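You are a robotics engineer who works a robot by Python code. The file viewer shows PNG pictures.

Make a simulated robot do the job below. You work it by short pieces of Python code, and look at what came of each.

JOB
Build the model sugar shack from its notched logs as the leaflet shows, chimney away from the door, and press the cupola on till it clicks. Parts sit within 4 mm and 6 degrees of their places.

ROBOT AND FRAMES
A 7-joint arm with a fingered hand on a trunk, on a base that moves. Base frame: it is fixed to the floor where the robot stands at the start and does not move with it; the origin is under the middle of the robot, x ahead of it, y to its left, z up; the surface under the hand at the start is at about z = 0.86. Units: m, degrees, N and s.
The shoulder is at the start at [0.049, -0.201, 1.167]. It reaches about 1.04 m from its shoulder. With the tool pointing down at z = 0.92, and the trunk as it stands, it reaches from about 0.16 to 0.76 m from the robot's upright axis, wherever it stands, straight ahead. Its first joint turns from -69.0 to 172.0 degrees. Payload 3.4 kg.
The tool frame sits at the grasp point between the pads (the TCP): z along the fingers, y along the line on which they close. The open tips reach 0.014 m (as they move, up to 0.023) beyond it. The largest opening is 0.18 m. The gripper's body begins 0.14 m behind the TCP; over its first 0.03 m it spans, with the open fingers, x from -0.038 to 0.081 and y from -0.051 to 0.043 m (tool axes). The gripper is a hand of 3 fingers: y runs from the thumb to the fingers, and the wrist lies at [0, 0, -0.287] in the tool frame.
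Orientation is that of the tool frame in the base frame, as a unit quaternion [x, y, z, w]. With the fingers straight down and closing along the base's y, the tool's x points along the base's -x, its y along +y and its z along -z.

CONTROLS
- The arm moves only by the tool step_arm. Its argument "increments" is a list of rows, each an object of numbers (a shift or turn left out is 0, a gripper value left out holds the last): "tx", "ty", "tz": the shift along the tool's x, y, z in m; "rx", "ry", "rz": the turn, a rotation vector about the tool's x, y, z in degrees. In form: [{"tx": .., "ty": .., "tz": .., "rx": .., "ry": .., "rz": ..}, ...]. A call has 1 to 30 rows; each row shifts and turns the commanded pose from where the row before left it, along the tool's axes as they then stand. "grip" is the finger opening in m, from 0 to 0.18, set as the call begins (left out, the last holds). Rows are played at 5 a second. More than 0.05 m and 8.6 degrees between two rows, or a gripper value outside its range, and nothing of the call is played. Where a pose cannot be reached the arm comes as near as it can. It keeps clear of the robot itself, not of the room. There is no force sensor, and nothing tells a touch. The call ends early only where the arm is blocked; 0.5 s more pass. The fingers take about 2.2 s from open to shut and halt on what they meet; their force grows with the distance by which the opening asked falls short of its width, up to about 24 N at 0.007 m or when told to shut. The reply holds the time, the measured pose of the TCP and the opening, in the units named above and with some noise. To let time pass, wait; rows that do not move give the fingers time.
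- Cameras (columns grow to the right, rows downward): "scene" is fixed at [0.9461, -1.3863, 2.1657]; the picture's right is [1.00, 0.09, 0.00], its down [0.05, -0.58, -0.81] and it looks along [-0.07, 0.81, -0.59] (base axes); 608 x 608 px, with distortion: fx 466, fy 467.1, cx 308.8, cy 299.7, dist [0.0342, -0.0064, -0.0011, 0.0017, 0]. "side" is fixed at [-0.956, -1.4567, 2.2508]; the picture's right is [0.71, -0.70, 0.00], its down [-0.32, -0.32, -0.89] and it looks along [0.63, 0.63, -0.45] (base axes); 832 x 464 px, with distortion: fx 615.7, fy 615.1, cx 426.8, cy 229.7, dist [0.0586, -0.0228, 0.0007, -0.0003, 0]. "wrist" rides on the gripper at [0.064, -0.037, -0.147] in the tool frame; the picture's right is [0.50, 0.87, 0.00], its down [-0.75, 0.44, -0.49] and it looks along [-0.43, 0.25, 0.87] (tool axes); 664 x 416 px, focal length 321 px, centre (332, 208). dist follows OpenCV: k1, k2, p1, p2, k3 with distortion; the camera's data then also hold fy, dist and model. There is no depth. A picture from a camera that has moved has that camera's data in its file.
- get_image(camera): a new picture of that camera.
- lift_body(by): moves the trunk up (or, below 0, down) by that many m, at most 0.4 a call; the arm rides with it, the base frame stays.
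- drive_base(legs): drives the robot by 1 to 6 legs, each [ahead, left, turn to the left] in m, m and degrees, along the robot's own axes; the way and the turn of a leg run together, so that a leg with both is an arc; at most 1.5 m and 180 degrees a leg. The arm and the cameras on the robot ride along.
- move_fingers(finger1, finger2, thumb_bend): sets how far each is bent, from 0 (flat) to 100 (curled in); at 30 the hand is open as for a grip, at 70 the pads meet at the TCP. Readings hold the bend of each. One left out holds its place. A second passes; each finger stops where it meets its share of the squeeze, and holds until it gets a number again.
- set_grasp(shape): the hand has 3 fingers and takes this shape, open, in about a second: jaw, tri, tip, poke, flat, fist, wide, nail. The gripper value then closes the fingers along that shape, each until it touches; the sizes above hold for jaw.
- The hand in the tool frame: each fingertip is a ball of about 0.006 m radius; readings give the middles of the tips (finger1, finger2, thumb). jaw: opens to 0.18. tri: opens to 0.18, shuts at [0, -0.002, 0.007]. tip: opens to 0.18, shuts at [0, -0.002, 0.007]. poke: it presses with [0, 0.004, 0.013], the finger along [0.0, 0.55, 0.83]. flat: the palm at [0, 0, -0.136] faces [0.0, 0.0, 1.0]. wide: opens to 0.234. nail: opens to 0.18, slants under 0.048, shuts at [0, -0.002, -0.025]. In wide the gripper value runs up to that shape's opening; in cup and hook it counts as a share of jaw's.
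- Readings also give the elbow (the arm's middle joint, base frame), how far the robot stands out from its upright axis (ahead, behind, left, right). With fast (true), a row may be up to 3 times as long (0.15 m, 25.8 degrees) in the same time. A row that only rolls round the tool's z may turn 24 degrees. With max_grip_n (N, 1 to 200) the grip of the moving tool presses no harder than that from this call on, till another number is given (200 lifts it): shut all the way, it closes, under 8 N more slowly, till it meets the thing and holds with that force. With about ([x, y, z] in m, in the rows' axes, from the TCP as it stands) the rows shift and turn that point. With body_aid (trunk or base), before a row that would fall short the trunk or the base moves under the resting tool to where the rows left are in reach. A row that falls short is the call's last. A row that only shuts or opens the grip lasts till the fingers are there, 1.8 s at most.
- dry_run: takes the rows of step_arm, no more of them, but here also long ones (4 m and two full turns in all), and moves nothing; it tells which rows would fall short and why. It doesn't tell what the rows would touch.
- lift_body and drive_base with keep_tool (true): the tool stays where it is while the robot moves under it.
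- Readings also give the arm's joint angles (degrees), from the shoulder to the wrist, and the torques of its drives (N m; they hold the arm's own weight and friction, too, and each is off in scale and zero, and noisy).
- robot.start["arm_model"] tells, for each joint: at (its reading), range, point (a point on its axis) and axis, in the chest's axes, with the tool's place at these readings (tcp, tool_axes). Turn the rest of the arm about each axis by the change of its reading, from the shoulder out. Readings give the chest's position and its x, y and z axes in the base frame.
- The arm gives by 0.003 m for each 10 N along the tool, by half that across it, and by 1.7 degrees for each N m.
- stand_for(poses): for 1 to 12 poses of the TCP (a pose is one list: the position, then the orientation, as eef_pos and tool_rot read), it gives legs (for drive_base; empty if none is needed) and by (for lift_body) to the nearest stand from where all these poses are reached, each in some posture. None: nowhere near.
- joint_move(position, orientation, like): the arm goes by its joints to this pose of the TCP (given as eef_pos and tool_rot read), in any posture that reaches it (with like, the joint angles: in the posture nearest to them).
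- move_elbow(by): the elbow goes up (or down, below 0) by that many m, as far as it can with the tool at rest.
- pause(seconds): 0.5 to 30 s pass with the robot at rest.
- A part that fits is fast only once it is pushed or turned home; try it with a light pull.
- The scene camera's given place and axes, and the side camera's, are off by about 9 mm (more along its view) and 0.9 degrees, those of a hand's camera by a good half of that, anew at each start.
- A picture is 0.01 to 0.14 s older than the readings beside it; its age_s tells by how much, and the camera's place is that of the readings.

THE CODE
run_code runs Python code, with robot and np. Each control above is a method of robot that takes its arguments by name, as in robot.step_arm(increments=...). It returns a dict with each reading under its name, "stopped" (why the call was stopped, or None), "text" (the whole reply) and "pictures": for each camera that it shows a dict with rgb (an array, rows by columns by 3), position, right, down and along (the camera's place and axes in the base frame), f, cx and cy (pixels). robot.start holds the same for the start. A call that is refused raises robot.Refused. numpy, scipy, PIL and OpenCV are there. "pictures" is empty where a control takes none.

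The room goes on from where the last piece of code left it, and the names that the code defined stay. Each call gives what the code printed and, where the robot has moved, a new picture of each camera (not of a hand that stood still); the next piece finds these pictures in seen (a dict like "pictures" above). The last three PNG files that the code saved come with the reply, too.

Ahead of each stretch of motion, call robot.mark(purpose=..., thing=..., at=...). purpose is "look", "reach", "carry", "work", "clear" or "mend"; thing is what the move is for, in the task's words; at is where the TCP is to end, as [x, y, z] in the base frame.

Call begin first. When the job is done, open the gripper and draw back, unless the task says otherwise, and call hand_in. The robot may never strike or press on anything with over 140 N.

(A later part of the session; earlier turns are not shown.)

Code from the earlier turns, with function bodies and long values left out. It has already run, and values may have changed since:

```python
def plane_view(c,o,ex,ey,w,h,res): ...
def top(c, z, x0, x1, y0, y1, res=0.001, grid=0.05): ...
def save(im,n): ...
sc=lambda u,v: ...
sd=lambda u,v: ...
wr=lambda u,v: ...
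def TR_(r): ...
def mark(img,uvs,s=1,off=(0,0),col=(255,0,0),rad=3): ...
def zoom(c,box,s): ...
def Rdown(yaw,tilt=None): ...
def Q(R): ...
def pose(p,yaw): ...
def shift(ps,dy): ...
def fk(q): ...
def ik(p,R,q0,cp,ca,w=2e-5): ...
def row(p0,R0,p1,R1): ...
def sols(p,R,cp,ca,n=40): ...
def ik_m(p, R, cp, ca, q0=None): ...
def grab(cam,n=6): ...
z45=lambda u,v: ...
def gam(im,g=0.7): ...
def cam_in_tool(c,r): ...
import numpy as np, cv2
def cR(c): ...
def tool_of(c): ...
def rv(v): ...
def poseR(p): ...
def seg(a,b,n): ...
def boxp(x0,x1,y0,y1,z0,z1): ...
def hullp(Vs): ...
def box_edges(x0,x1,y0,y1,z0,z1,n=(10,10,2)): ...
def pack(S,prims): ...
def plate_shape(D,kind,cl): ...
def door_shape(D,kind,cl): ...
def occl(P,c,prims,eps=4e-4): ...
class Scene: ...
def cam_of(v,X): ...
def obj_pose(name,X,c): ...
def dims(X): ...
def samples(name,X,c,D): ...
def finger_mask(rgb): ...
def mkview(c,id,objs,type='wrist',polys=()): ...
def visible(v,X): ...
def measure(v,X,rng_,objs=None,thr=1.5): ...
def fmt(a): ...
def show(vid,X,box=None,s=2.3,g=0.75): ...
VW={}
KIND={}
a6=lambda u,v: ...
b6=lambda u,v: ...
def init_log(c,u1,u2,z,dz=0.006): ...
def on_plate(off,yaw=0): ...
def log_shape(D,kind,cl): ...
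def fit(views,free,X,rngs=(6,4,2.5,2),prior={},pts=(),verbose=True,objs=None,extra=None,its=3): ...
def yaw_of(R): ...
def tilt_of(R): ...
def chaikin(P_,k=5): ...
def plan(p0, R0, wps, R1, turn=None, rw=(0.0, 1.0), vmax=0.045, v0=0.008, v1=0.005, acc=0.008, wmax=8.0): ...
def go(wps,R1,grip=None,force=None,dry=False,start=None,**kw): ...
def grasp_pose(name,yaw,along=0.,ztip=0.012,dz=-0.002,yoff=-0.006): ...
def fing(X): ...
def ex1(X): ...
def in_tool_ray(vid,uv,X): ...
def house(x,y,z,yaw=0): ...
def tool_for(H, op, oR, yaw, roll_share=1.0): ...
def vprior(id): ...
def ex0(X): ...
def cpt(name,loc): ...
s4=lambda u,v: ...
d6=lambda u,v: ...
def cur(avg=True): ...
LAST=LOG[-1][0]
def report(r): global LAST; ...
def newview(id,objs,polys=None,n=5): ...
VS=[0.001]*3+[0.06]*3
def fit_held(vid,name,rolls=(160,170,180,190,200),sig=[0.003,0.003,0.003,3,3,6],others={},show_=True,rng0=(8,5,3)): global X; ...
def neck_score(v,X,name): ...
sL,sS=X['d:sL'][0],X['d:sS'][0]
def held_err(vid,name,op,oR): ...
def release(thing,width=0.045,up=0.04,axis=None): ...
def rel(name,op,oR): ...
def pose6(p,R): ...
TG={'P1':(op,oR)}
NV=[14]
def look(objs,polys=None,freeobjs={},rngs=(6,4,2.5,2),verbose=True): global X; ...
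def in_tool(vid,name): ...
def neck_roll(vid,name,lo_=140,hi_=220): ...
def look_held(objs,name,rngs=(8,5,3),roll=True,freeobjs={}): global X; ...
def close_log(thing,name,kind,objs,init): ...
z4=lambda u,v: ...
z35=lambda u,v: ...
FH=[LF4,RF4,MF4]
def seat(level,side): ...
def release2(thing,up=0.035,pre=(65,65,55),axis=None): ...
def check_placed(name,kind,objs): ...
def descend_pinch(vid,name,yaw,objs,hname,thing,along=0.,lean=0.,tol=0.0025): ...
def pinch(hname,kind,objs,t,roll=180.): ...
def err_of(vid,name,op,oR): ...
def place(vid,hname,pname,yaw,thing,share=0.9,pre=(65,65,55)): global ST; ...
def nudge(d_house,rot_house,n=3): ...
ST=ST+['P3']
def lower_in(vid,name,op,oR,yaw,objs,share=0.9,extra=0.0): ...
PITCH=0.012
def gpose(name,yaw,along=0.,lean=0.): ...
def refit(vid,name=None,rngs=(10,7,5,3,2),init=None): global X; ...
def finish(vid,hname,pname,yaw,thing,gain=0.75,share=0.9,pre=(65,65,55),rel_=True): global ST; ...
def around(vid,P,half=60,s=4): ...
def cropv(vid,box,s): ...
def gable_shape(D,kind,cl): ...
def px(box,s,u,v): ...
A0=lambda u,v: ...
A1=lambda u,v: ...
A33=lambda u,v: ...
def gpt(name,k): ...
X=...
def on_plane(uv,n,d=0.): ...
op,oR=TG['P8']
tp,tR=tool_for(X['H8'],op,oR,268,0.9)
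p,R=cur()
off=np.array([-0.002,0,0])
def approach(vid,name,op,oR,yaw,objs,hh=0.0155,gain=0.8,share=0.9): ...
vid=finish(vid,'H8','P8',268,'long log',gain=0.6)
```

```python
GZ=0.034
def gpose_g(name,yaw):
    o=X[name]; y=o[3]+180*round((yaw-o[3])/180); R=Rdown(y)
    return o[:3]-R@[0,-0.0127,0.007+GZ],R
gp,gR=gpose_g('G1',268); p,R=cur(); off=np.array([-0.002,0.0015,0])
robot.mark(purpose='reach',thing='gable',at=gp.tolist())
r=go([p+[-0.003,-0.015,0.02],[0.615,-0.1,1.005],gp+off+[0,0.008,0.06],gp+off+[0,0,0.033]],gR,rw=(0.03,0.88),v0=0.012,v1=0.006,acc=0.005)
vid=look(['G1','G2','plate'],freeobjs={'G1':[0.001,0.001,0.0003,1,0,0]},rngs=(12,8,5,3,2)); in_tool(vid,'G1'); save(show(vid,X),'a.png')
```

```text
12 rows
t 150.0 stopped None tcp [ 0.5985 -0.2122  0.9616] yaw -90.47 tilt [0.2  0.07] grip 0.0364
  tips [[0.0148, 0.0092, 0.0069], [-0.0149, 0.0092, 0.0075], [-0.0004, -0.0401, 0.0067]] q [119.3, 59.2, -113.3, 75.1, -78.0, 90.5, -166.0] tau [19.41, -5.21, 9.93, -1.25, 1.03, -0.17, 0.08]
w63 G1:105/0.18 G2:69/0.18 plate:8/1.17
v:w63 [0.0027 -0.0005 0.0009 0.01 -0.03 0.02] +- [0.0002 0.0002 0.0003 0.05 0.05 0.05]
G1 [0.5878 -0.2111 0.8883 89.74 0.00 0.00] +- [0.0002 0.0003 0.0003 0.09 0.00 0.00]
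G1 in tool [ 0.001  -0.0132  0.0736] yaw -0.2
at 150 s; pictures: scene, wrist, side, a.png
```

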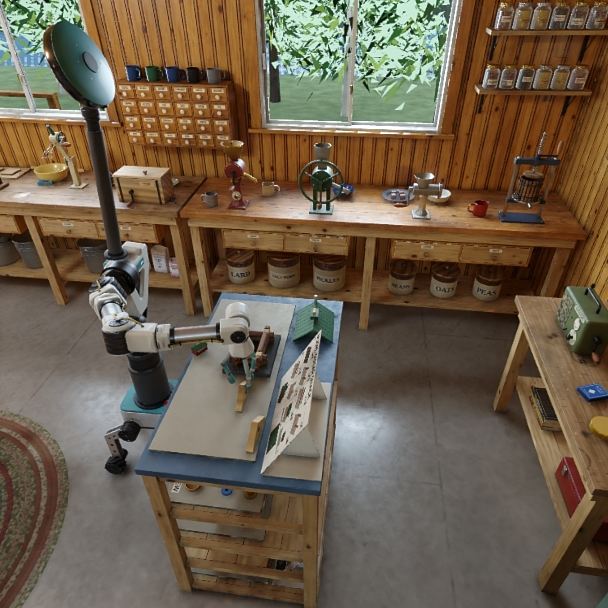

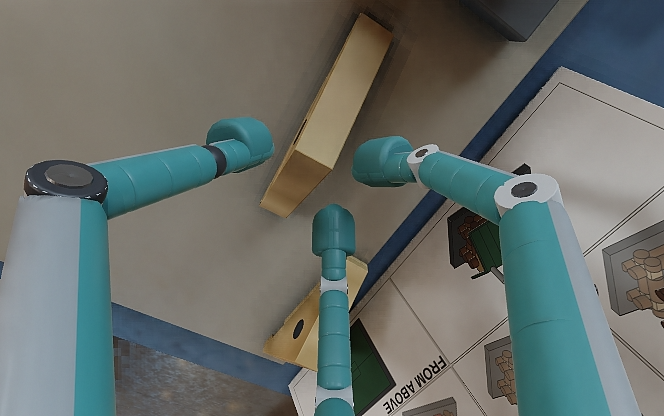

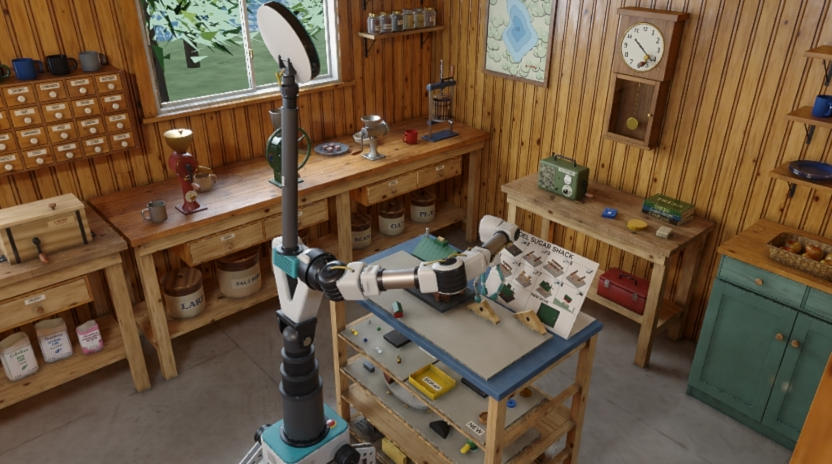

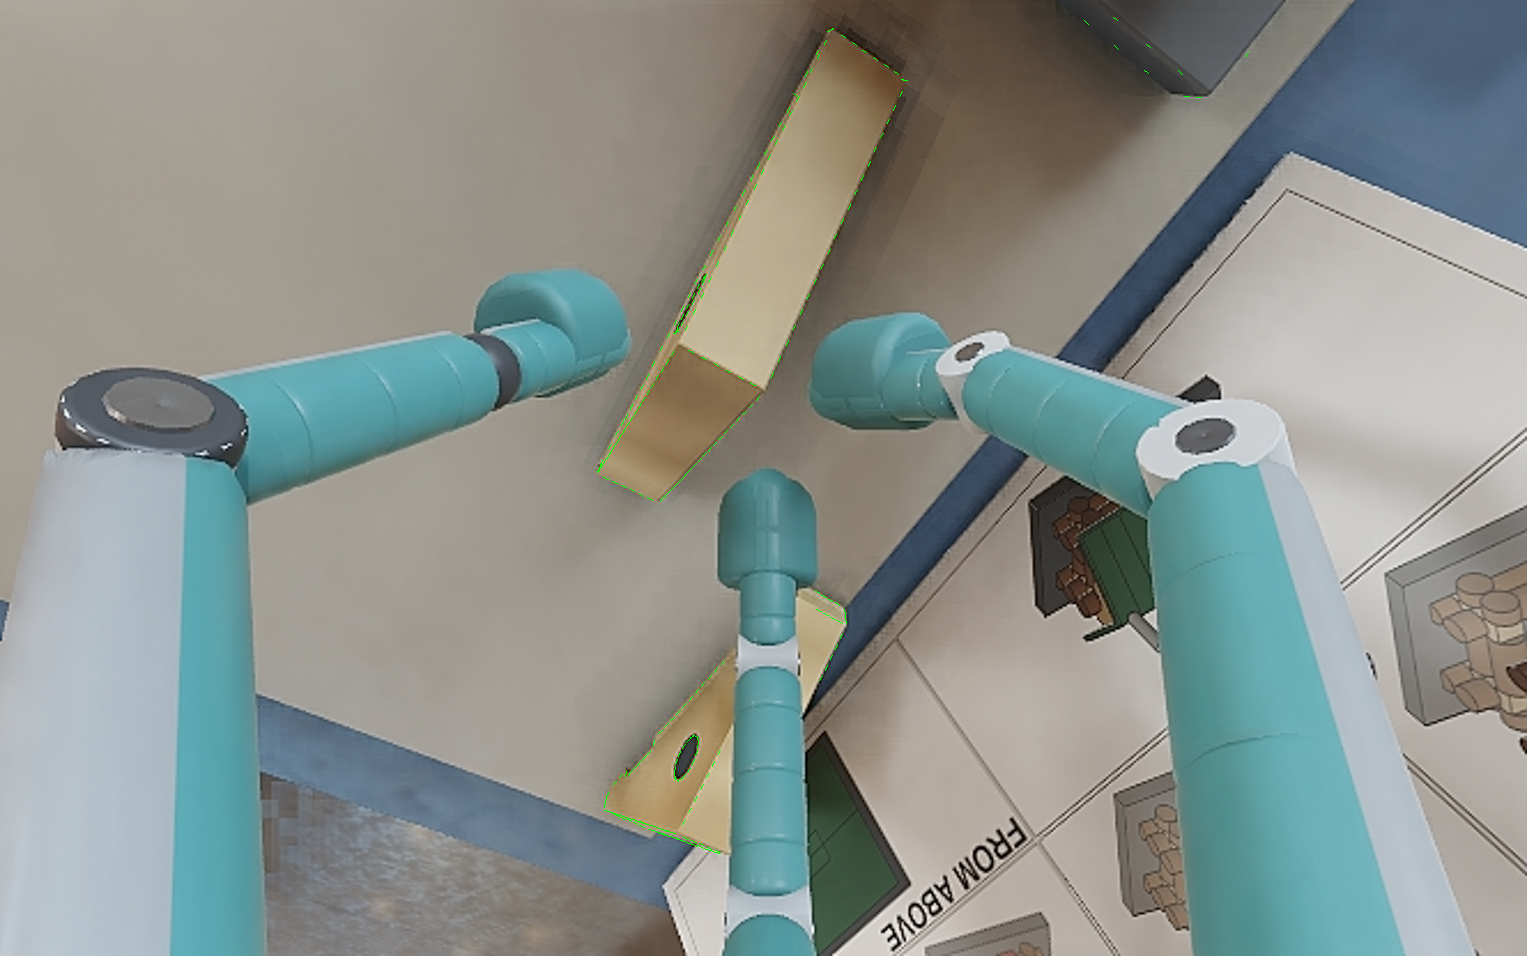

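```python
def look_hg(objs,name,rngs=(10,7,5,3),ang=2):
    global X
    vid='w%d'%NV[0]; NV[0]+=1; newview(vid,objs+[name],FH)
    fr={'v:'+vid:VS,name:[0.003,0.003,0.003,ang,ang,ang]}; pr={'v:'+vid:vprior(vid),name:X[name].copy()}
    X=fit([vid],fr,X,rngs=rngs,prior=pr,verbose=False); X=fit([vid],fr,X,rngs=(2.5,2),prior=pr); return vid
def descend_pinch_g(vid,name,yaw,objs,hname):
    cp,cRr=cam_of(VW[vid],X)['tool']; gp,gR=gpose_g(name,yaw); ax=-gR[:,2]; h=(cp-gp)@ax
    robot.mark(purpose='reach',thing='gable',at=gp.tolist())
    r=go([gp+ax*h*0.7,gp+ax*h*0.3,gp],gR,start=(cp,cRr),rw=(0,0.4),vmax=0.01,v0=0.005,v1=0.003,acc=0.002)
    if r is None or r['stopped']: return None
    vid=look(objs+[name],freeobjs={name:[0.002,0.002,0.0003,2,0,0]},rngs=(10,7,5,3,2)); t=in_tool(vid,name)
    if abs(t[1]+0.0127)>0.002 or abs(t[0])>0.005 or abs(t[2]-0.007-GZ)>0.004:
        print('NOT CENTRED'); save(show(vid,X),'a.png'); return vid
    r=robot.move_fingers(finger1=71,finger2=71,thumb_bend=64); report(r); print(r['bend'])
    KIND[hname]='gable'; X[hname]=np.array([t[0],-0.0127,t[2],0,0,180.])
    vid=look_hg(objs,hname); save(show(vid,X),'a.png'); return vid
vid=descend_pinch_g(vid,'G1',268,['G2','plate'],'H9')
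```

```text
6 rows
t 151.5 stopped None tcp [ 0.597  -0.2095  0.9288] yaw -90.08 tilt [-0.05  0.06] grip 0.0364
  tips [[0.0148, 0.0092, 0.0069], [-0.0149, 0.0092, 0.0075], [-0.0004, -0.0401, 0.0067]] q [117.1, 59.5, -115.1, 76.7, -78.5, 86.5, -165.4] tau [18.87, -4.72, 10.05, -1.16, 1.06, -0.17, 0.1]
w64 G2:85/0.19 plate:8/0.67 G1:120/0.14
v:w64 [0.0028 -0.0007 0.0009 0.01 -0.02 -0.00] +- [0.0002 0.0002 0.0002 0.05 0.05 0.05]
G1 [0.5878 -0.2112 0.8886 89.68 0.00 0.00] +- [0.0002 0.0002 0.0002 0.08 0.00 0.00]
G1 in tool [-0.0009 -0.011   0.0403] yaw 0.2
t 152.8 stopped None tcp [ 0.597  -0.2097  0.9287] yaw -90.09 tilt [-0.04  0.08] grip 0.0169
  tips [[0.0051, 0.004, 0.0063], [-0.005, 0.0039, 0.0069], [0.0005, -0.0282, 0.0076]] q [117.0, 59.5, -115.1, 76.6, -78.5, 86.6, -165.5] tau [19.39, -5.53, 9.82, -1.37, 1.14, -0.11, 0.04]
[70.0, 70.0, 61.0]
w65 G2:84/0.18 plate:10/0.43 H9:95/0.16
v:w65 [0.0028 -0.0005 0.0004 0.02 -0.00 -0.01] +- [0.0002 0.0002 0.0002 0.05 0.06 0.05]
H9 [-0.0010 -0.0111 0.0390 0.19 -0.07 178.34] +- [0.0001 0.0001 0.0002 0.08 0.13 0.16]
at 153 s; pictures: scene, wrist, side, a.png
```

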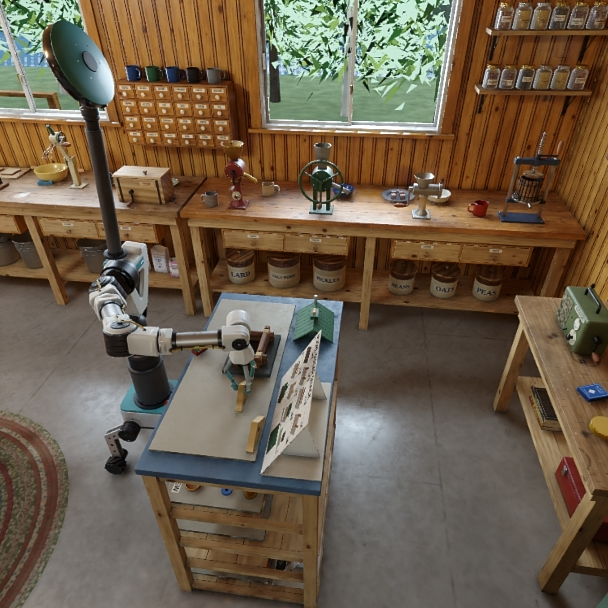

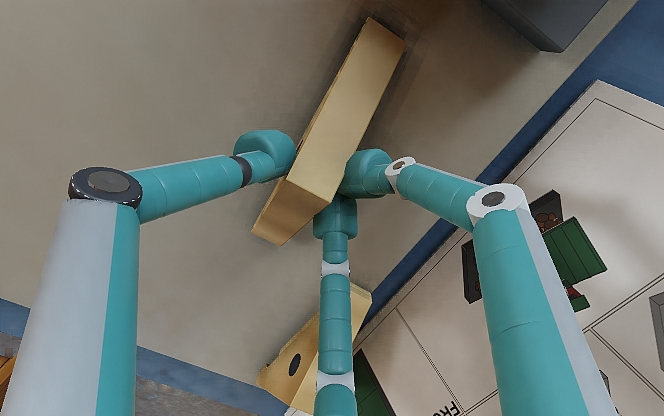

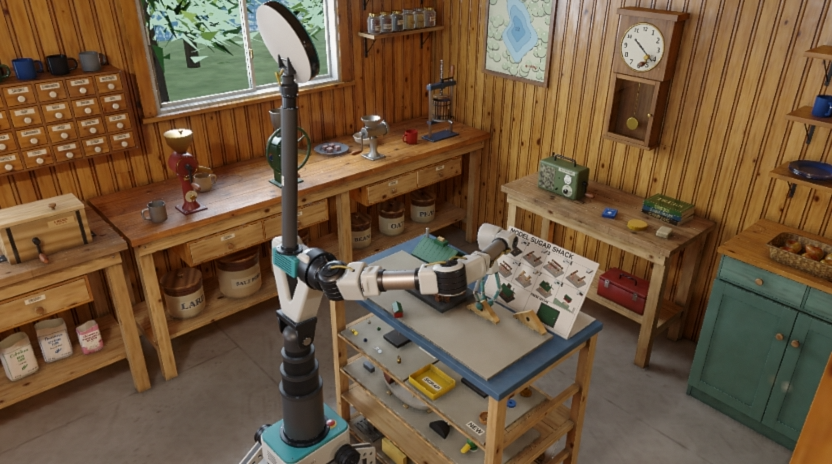

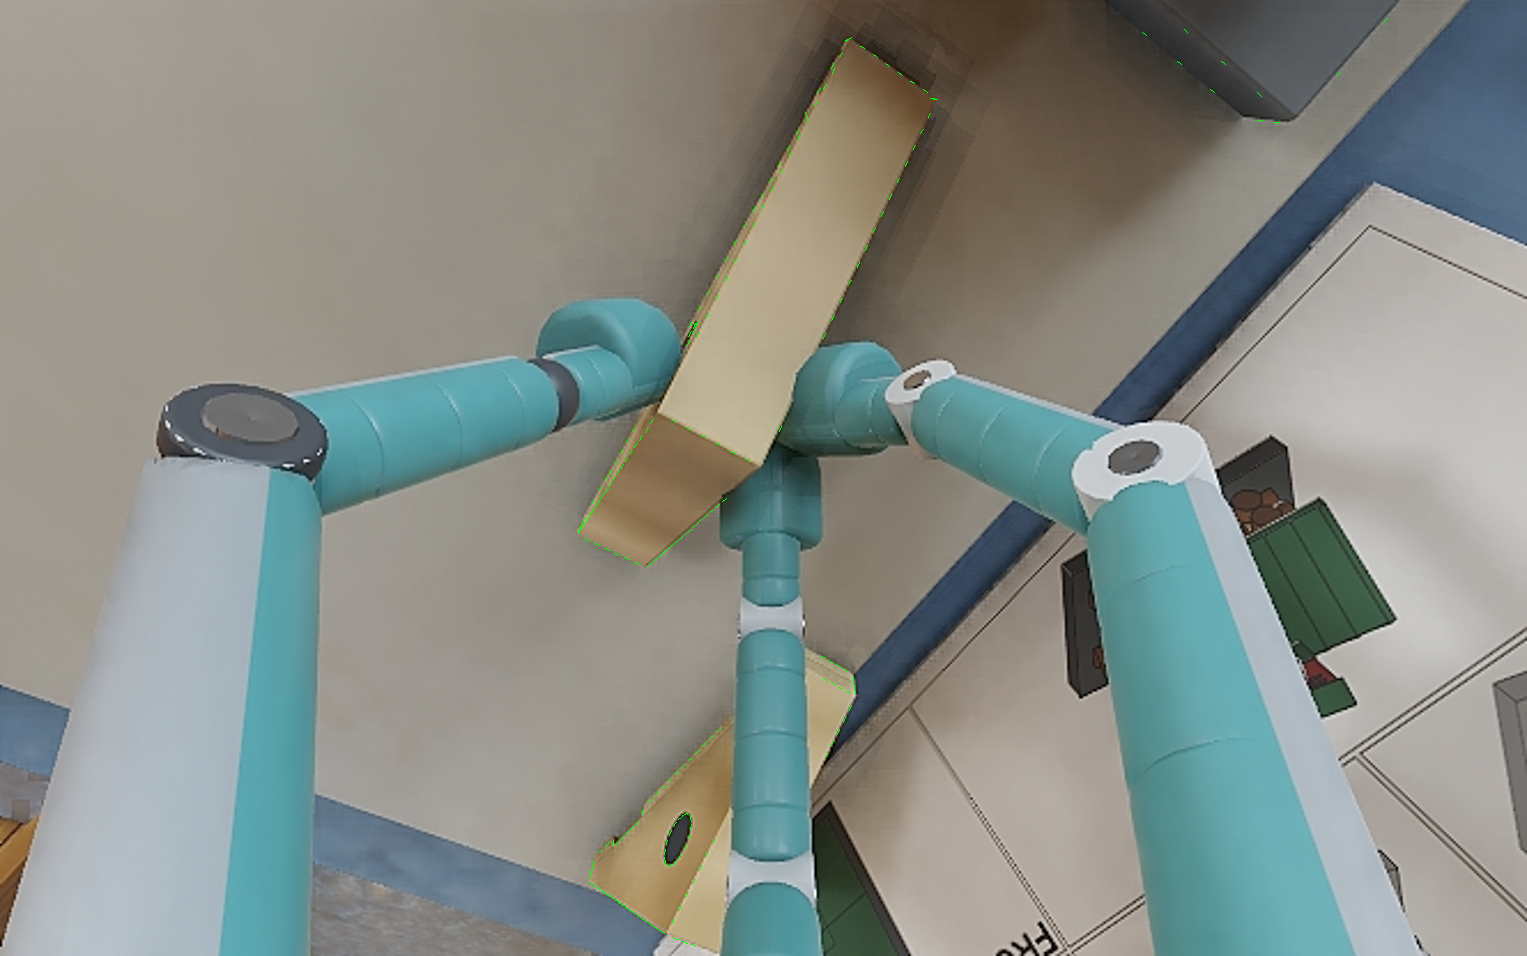

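```python
def seat_g(side): return house(side*sL+0.0003,0.0005,0.0005+PITCH*5,90)
TG['P9']=seat_g(1); op,oR=TG['P9']; tp,tR=tool_for(X['H9'],op,oR,178,1.0); p,R=cur(); print(p,tp,yaw_of(tR),tilt_of(tR))
robot.mark(purpose='carry',thing='gable',at=tp.tolist())
off=np.array([-0.002,0,0])
r=go([p+[0,0,0.07],[p[0]-0.005,p[1]+0.035,1.05],[tp[0],tp[1]-0.07,1.06],tp+off+[0,0.0,0.058],tp+off+[0,0.0,0.027]],tR,rw=(0.12,0.85),v0=0.004,v1=0.005,acc=0.005)
vid=look_hg(ST,'H9',rngs=(12,8,5,3)); held_err(vid,'H9',op,oR); save(show(vid,X),'a.png')
```

```text
[ 0.59699574 -0.20968067  0.92873788] [0.57943049 0.07987741 0.99516104] 178.57289852942407 [ 1.66 -0.12]
21 rows
t 157.6 stopped None tcp [0.5788 0.0786 1.0202] yaw 178.83 tilt [1.78 0.15] grip 0.0168
  tips [[0.0043, 0.0025, 0.0072], [-0.0049, 0.0034, 0.0069], [0.0005, -0.0282, 0.0076]] q [125.5, 34.2, -115.0, 84.7, -63.9, 84.5, -44.6] tau [22.69, -1.81, 9.91, -2.98, 1.16, -0.2, 0.07]
w66 F:3/1.17 B:16/0.30 plate:36/0.72 door:1/0.03 P1:12/0.26 P2:27/0.34 P3:24/0.38 P4:17/0.49 P5:9/0.55 P6:61/0.32 P7:75/0.22 P8:82/0.28 H9:105/0.22
v:w66 [0.0021 -0.0000 0.0016 -0.01 0.03 -0.09] +- [0.0001 0.0001 0.0002 0.05 0.05 0.04]
H9 [-0.0008 -0.0118 0.0386 0.24 0.04 176.25] +- [0.0001 0.0001 0.0003 0.06 0.14 0.16]
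off (house along, across, up) mm [ 0.  -1.2 26.6] rot (own x,y,z) deg [ 2.  -0.2  0.1]
at 158 s; pictures: scene, wrist, side, a.png
```

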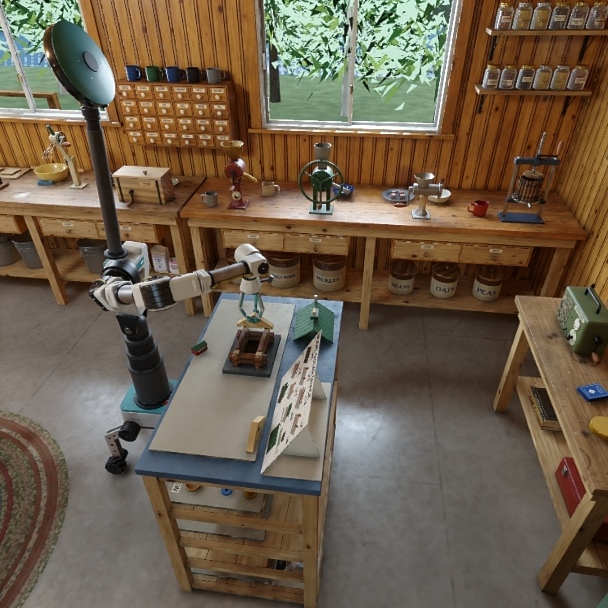

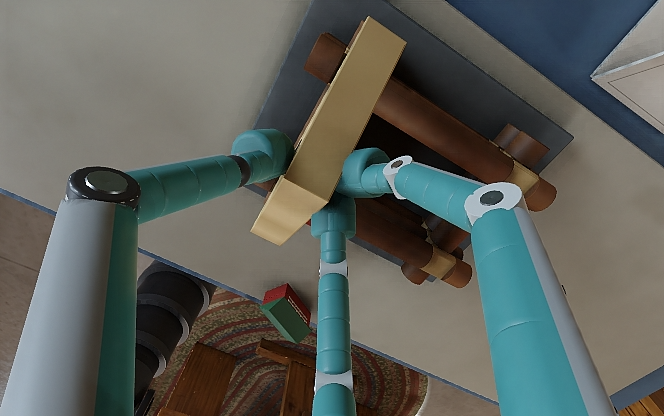

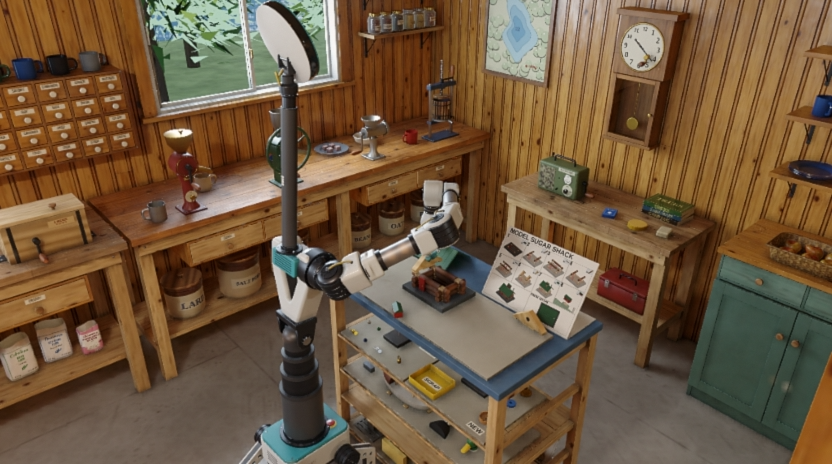

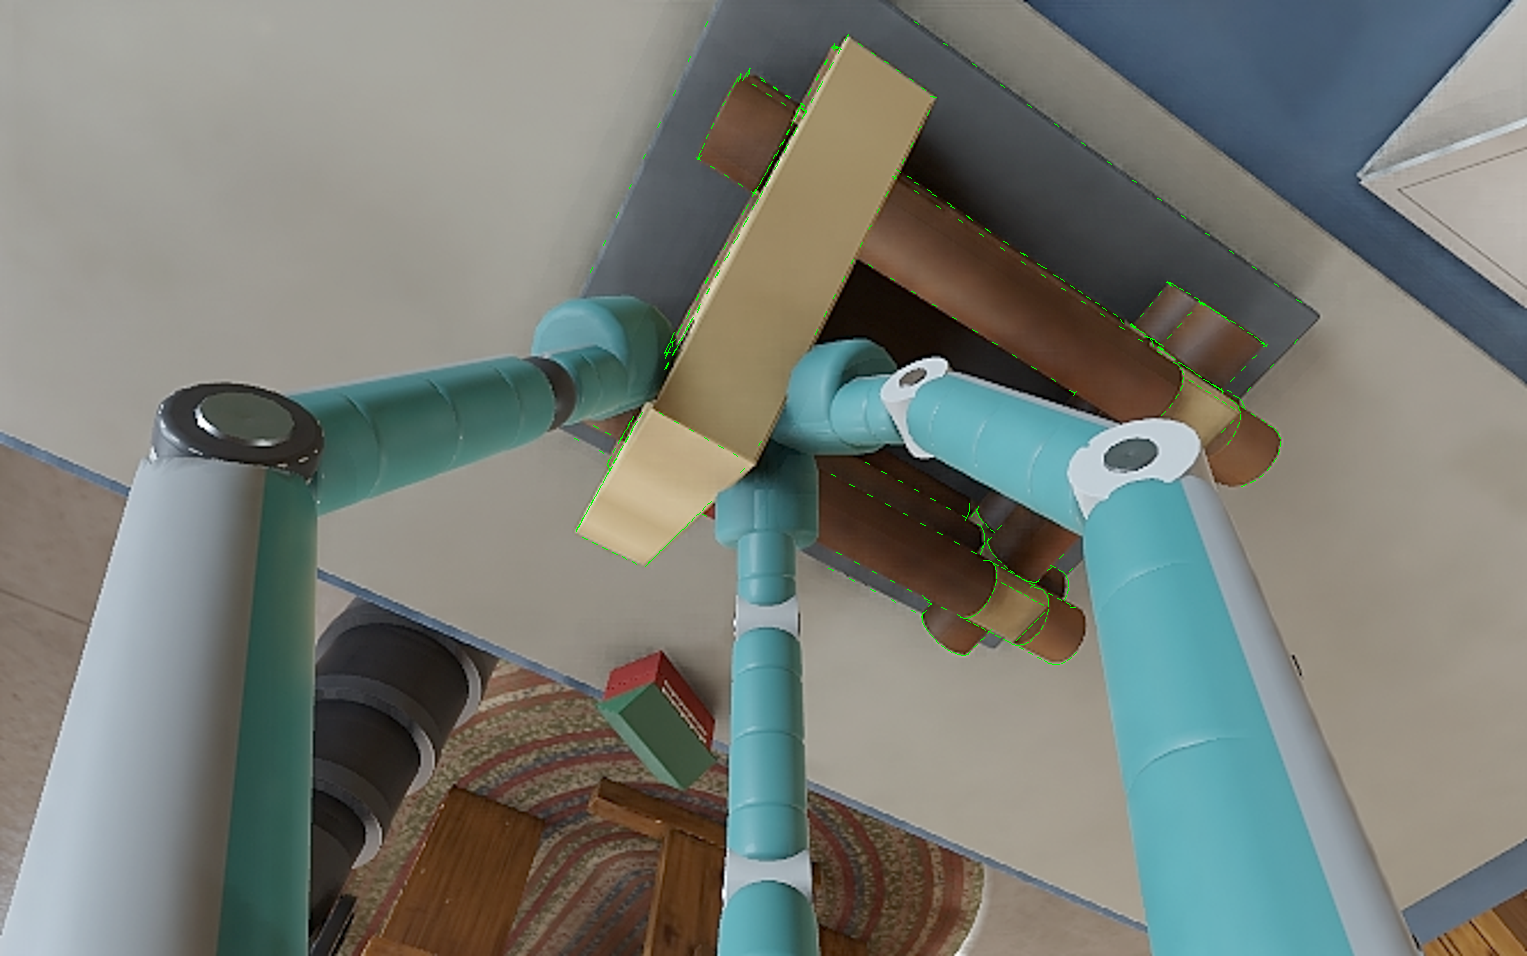

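```python
def approach_g(vid,name,op,oR,yaw,objs,hh=0.0155,gain=0.8):
    cp,cRr=held_err(vid,name,op,oR); tp,tR=tool_for(X[name],op,oR,yaw,1.0)
    hp,_=obj_pose(name,X,cam_of(VW[vid],X)); d=op-hp; tp=tp-np.r_[d[:2]*(1-gain),0]; h=cp[2]-tp[2]
    r=go([tp+[0,0,hh+(h-hh)*0.4],tp+[0,0,hh]],tR,start=(cp,cRr),rw=(0,0.8),vmax=0.005,v0=0.004,v1=0.003,acc=0.001)
    vid=look_hg(objs,name); held_err(vid,name,op,oR); return vid
vid=approach_g(vid,'H9',op,oR,178,ST); save(show(vid,X),'a.png')
```

```text
off (house along, across, up) mm [ 0.  -1.2 26.6] rot (own x,y,z) deg [ 2.  -0.2  0.1]
3 rows
t 158.6 stopped None tcp [0.578  0.0781 1.0107] yaw 178.51 tilt [ 3.43 -0.04] grip 0.0168
  tips [[0.0043, 0.0025, 0.0072], [-0.0049, 0.0034, 0.0069], [0.0005, -0.0282, 0.0076]] q [124.4, 35.7, -114.8, 85.9, -64.3, 82.7, -44.5] tau [22.09, -2.27, 9.62, -3.15, 1.12, -0.18, 0.04]
w67 F:4/0.92 B:16/0.34 plate:35/0.88 door:1/0.35 P1:10/0.65 P2:28/0.26 P3:23/0.63 P4:11/0.53 P5:14/0.26 P6:62/0.39 P7:89/0.30 P8:74/0.32 H9:111/0.25
v:w67 [0.0031 -0.0003 -0.0001 -0.03 0.02 -0.11] +- [0.0001 0.0001 0.0002 0.05 0.05 0.03]
H9 [-0.0008 -0.0119 0.0387 0.16 0.05 176.22] +- [0.0001 0.0001 0.0003 0.07 0.14 0.14]
off (house along, across, up) mm [ 0.3 -1.2 16.6] rot (own x,y,z) deg [ 0.4 -0.  -0.1]
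at 159 s; pictures: scene, wrist, side, a.png
```

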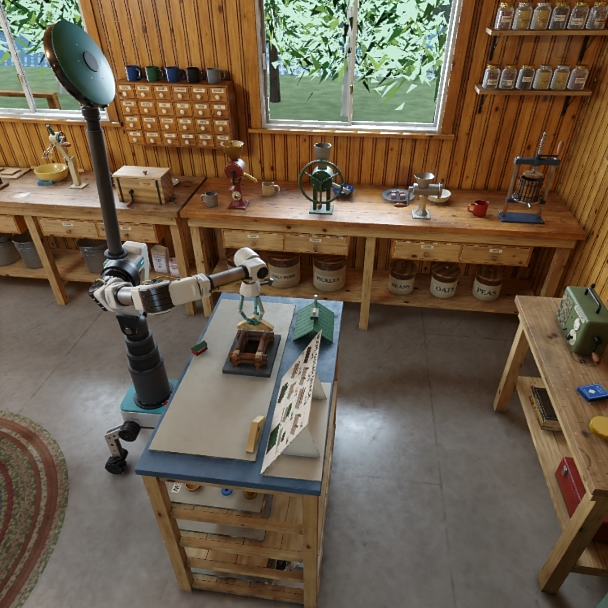

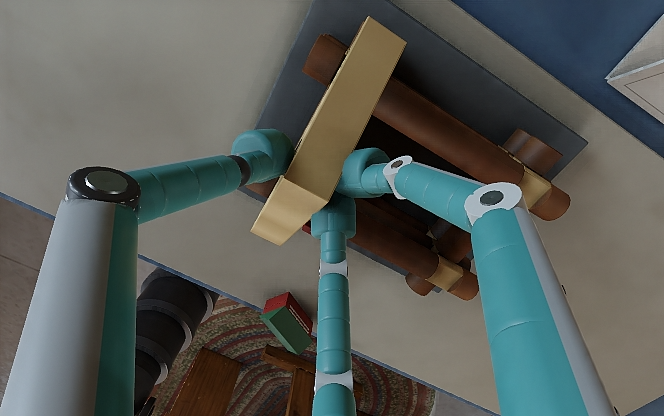

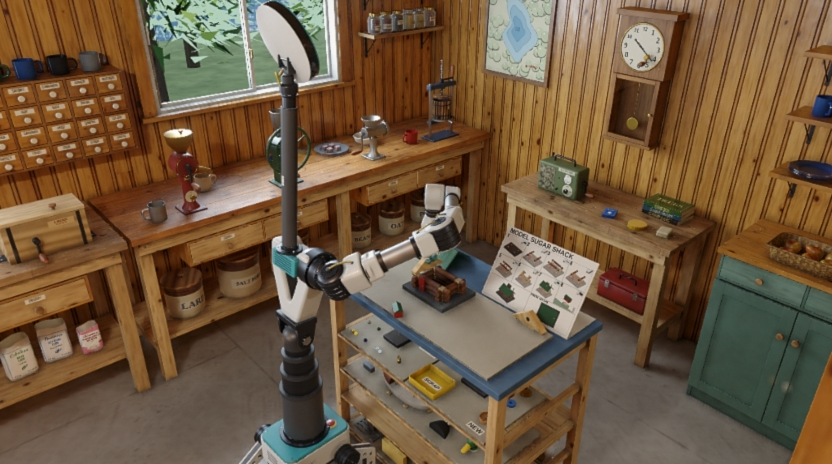

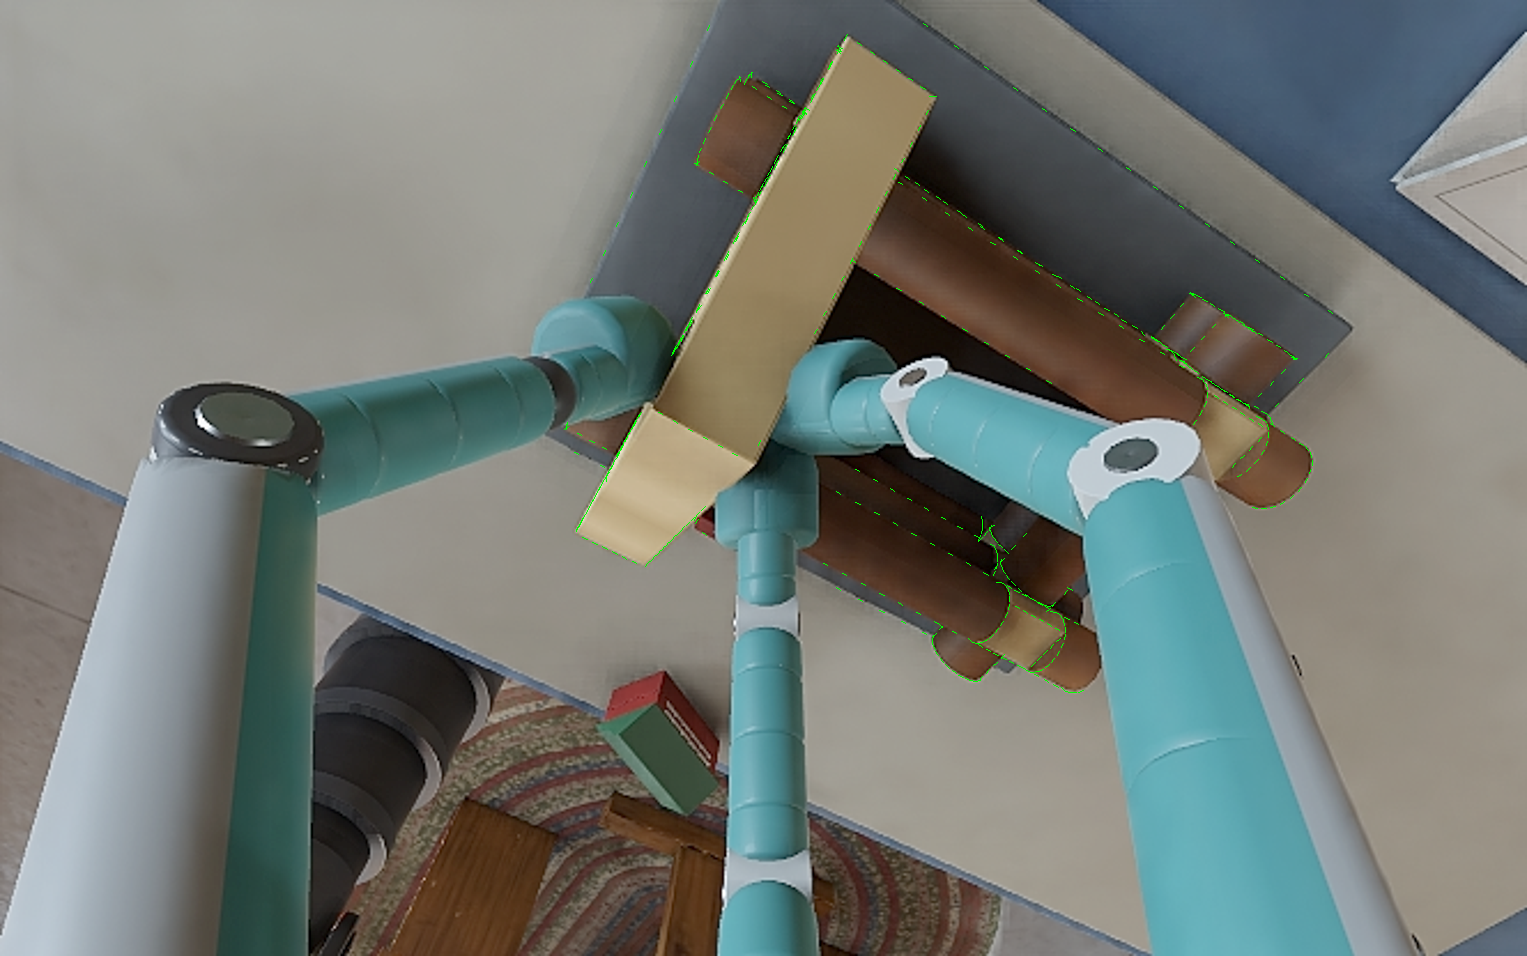

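```python
def finish_g(vid,hname,pname,yaw,thing='gable',gain=0.9):
    global ST,X
    op,oR=TG[pname]; cp,cRr=held_err(vid,hname,op,oR)
    hp,_=obj_pose(hname,X,cam_of(VW[vid],X)); d=op-hp; d[:2]*=gain; h=-d[2]
    r=go([cp+[d[0],d[1],-min(0.003,h*0.2)],cp+[d[0],d[1],-h*0.45],cp+d],cRr,start=(cp,cRr),rw=(0,0.3),vmax=0.004,v0=0.003,v1=0.002,acc=0.001)
    vid=look_hg(ST,hname); held_err(vid,hname,op,oR)
    e,a=err_of(vid,hname,op,oR); save(show(vid,X),'a.png')
    if np.abs(e[:2]).max()>0.0013 or e[2]>0.002 or e[2]<-0.002 or np.abs(a[1:]).max()>1.0 or abs(a[0])>2.5 or LAST['stopped']:
        print('NOT SEATED'); return vid
    release2(thing,up=0.042,axis=[0,0,1]); vid=check_placed(pname,KIND[hname],ST); ST=ST+[pname]; save(show(vid,X),'b.png'); return vid
vid=finish_g(vid,'H9','P9',178)
```

```text
off (house along, across, up) mm [ 0.3 -1.2 16.6] rot (own x,y,z) deg [ 0.4 -0.  -0.1]
5 rows
t 160.0 stopped None tcp [0.5766 0.0796 0.996 ] yaw 178.45 tilt [ 3.66 -0.3 ] grip 0.0169
  tips [[0.0042, 0.0016, 0.0065], [-0.0046, 0.0018, 0.0059], [0.0001, -0.028, 0.0079]] q [123.2, 36.0, -114.9, 86.8, -65.2, 81.3, -44.0] tau [17.93, -2.07, 6.98, -1.84, 0.36, -0.06, 0.12]
w68 F:4/0.62 B:1/0.37 plate:37/0.83 door:2/0.49 P1:7/0.64 P2:27/0.39 P3:21/0.90 P4:14/0.53 P5:9/0.36 P6:57/0.24 P7:90/0.33 P8:79/0.38 H9:102/0.22
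v:w68 [0.0031 -0.0010 0.0022 -0.00 0.05 -0.02] +- [0.0001 0.0001 0.0002 0.05 0.05 0.04]
H9 [0.0011 -0.0109 0.0368 0.26 2.68 175.33] +- [0.0002 0.0001 0.0004 0.07 0.14 0.17]
off (house along, across, up) mm [-0.1 -1.2  5.3] rot (own x,y,z) deg [ 1.   2.8 -0.4]
NOT SEATED
at 160 s; pictures: scene, wrist, side, a.png
```

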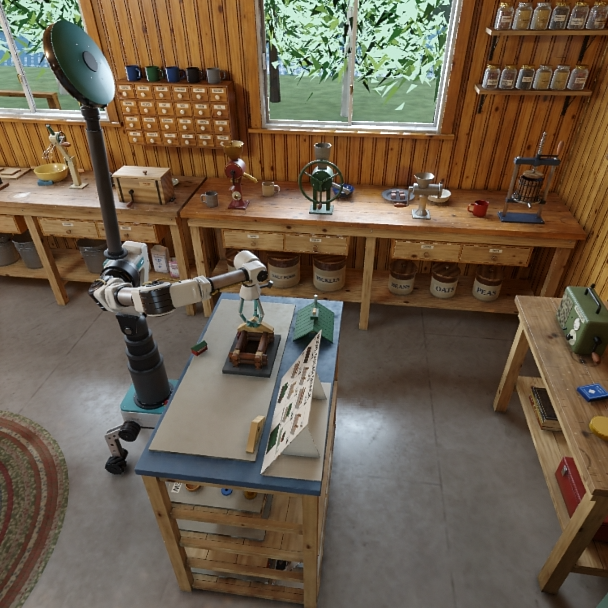

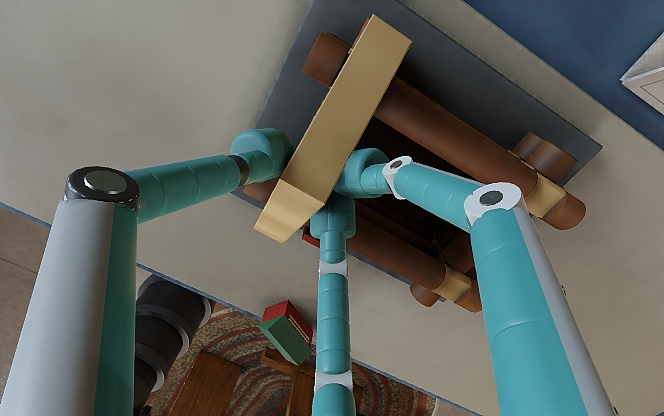

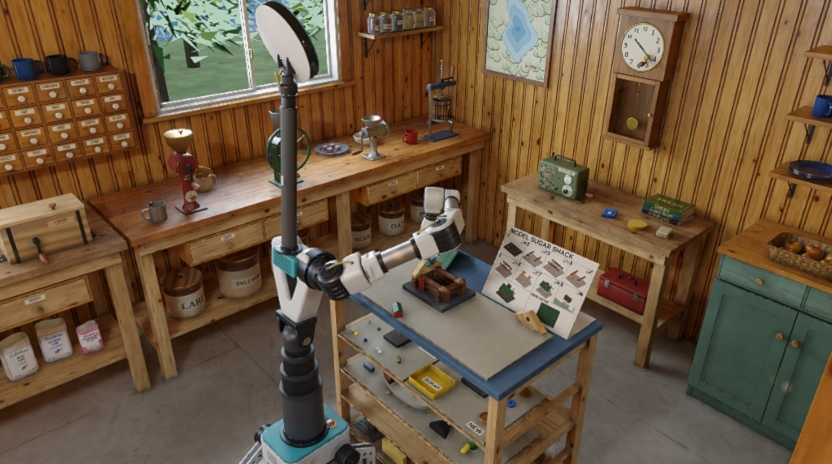

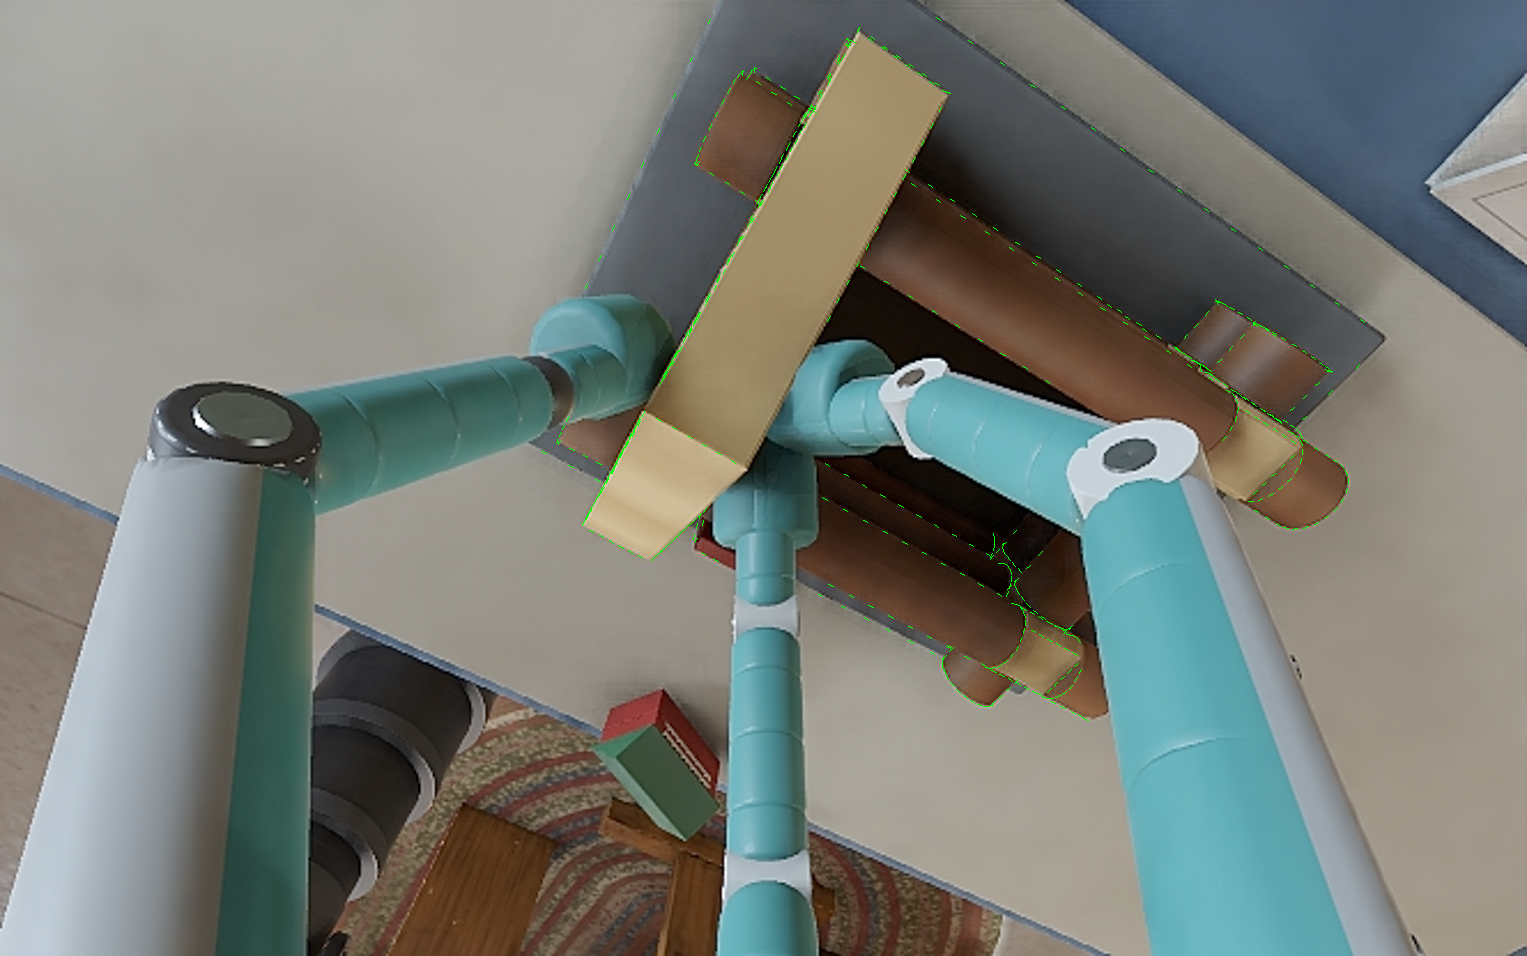

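```python
save(np.hstack([gam(zoom(VW[vid]['c'],(295,5,425,135),6)),show(vid,X,(295,5,425,135),6)]),'a.png')
save(np.hstack([gam(zoom(VW['w67']['c'],(295,5,425,135),6)),show('w67',X,(295,5,425,135),6)]),'b.png')
Xt=fit(['w66','w67','w68'],{'P7':[0.001,0.001,0.0003,0.5,0,0],'P8':[0.001,0.001,0.0003,0.5,0,0],'v:w66':VS,'v:w67':VS,'v:w68':VS},X,rngs=(2.5,2),verbose=False)
Xo=X; X=Xt
for n in ['P7','P8']: rel(n,*TG[n])
held_err(vid,'H9',op,oR); X=Xo
sc=grab('scene',8); sd=grab('side',8)
save(np.hstack([gam(zoom(sc,(225,305,285,365),12)),gam(zoom(sd,(400,245,460,305),12))]),'c.png')
```

```text
P7 off mm [0.3 0.4 0.5] rot deg [-0.1  0.2  0. ]
P8 off mm [0.4 0.8 0.3] rot deg [ 0.3 -0.1  0.2]
off (house along, across, up) mm [-0.1 -1.3  5.2] rot (own x,y,z) deg [ 1.   2.8 -0.4]
at 160 s; pictures: a.png, b.png, c.png
```

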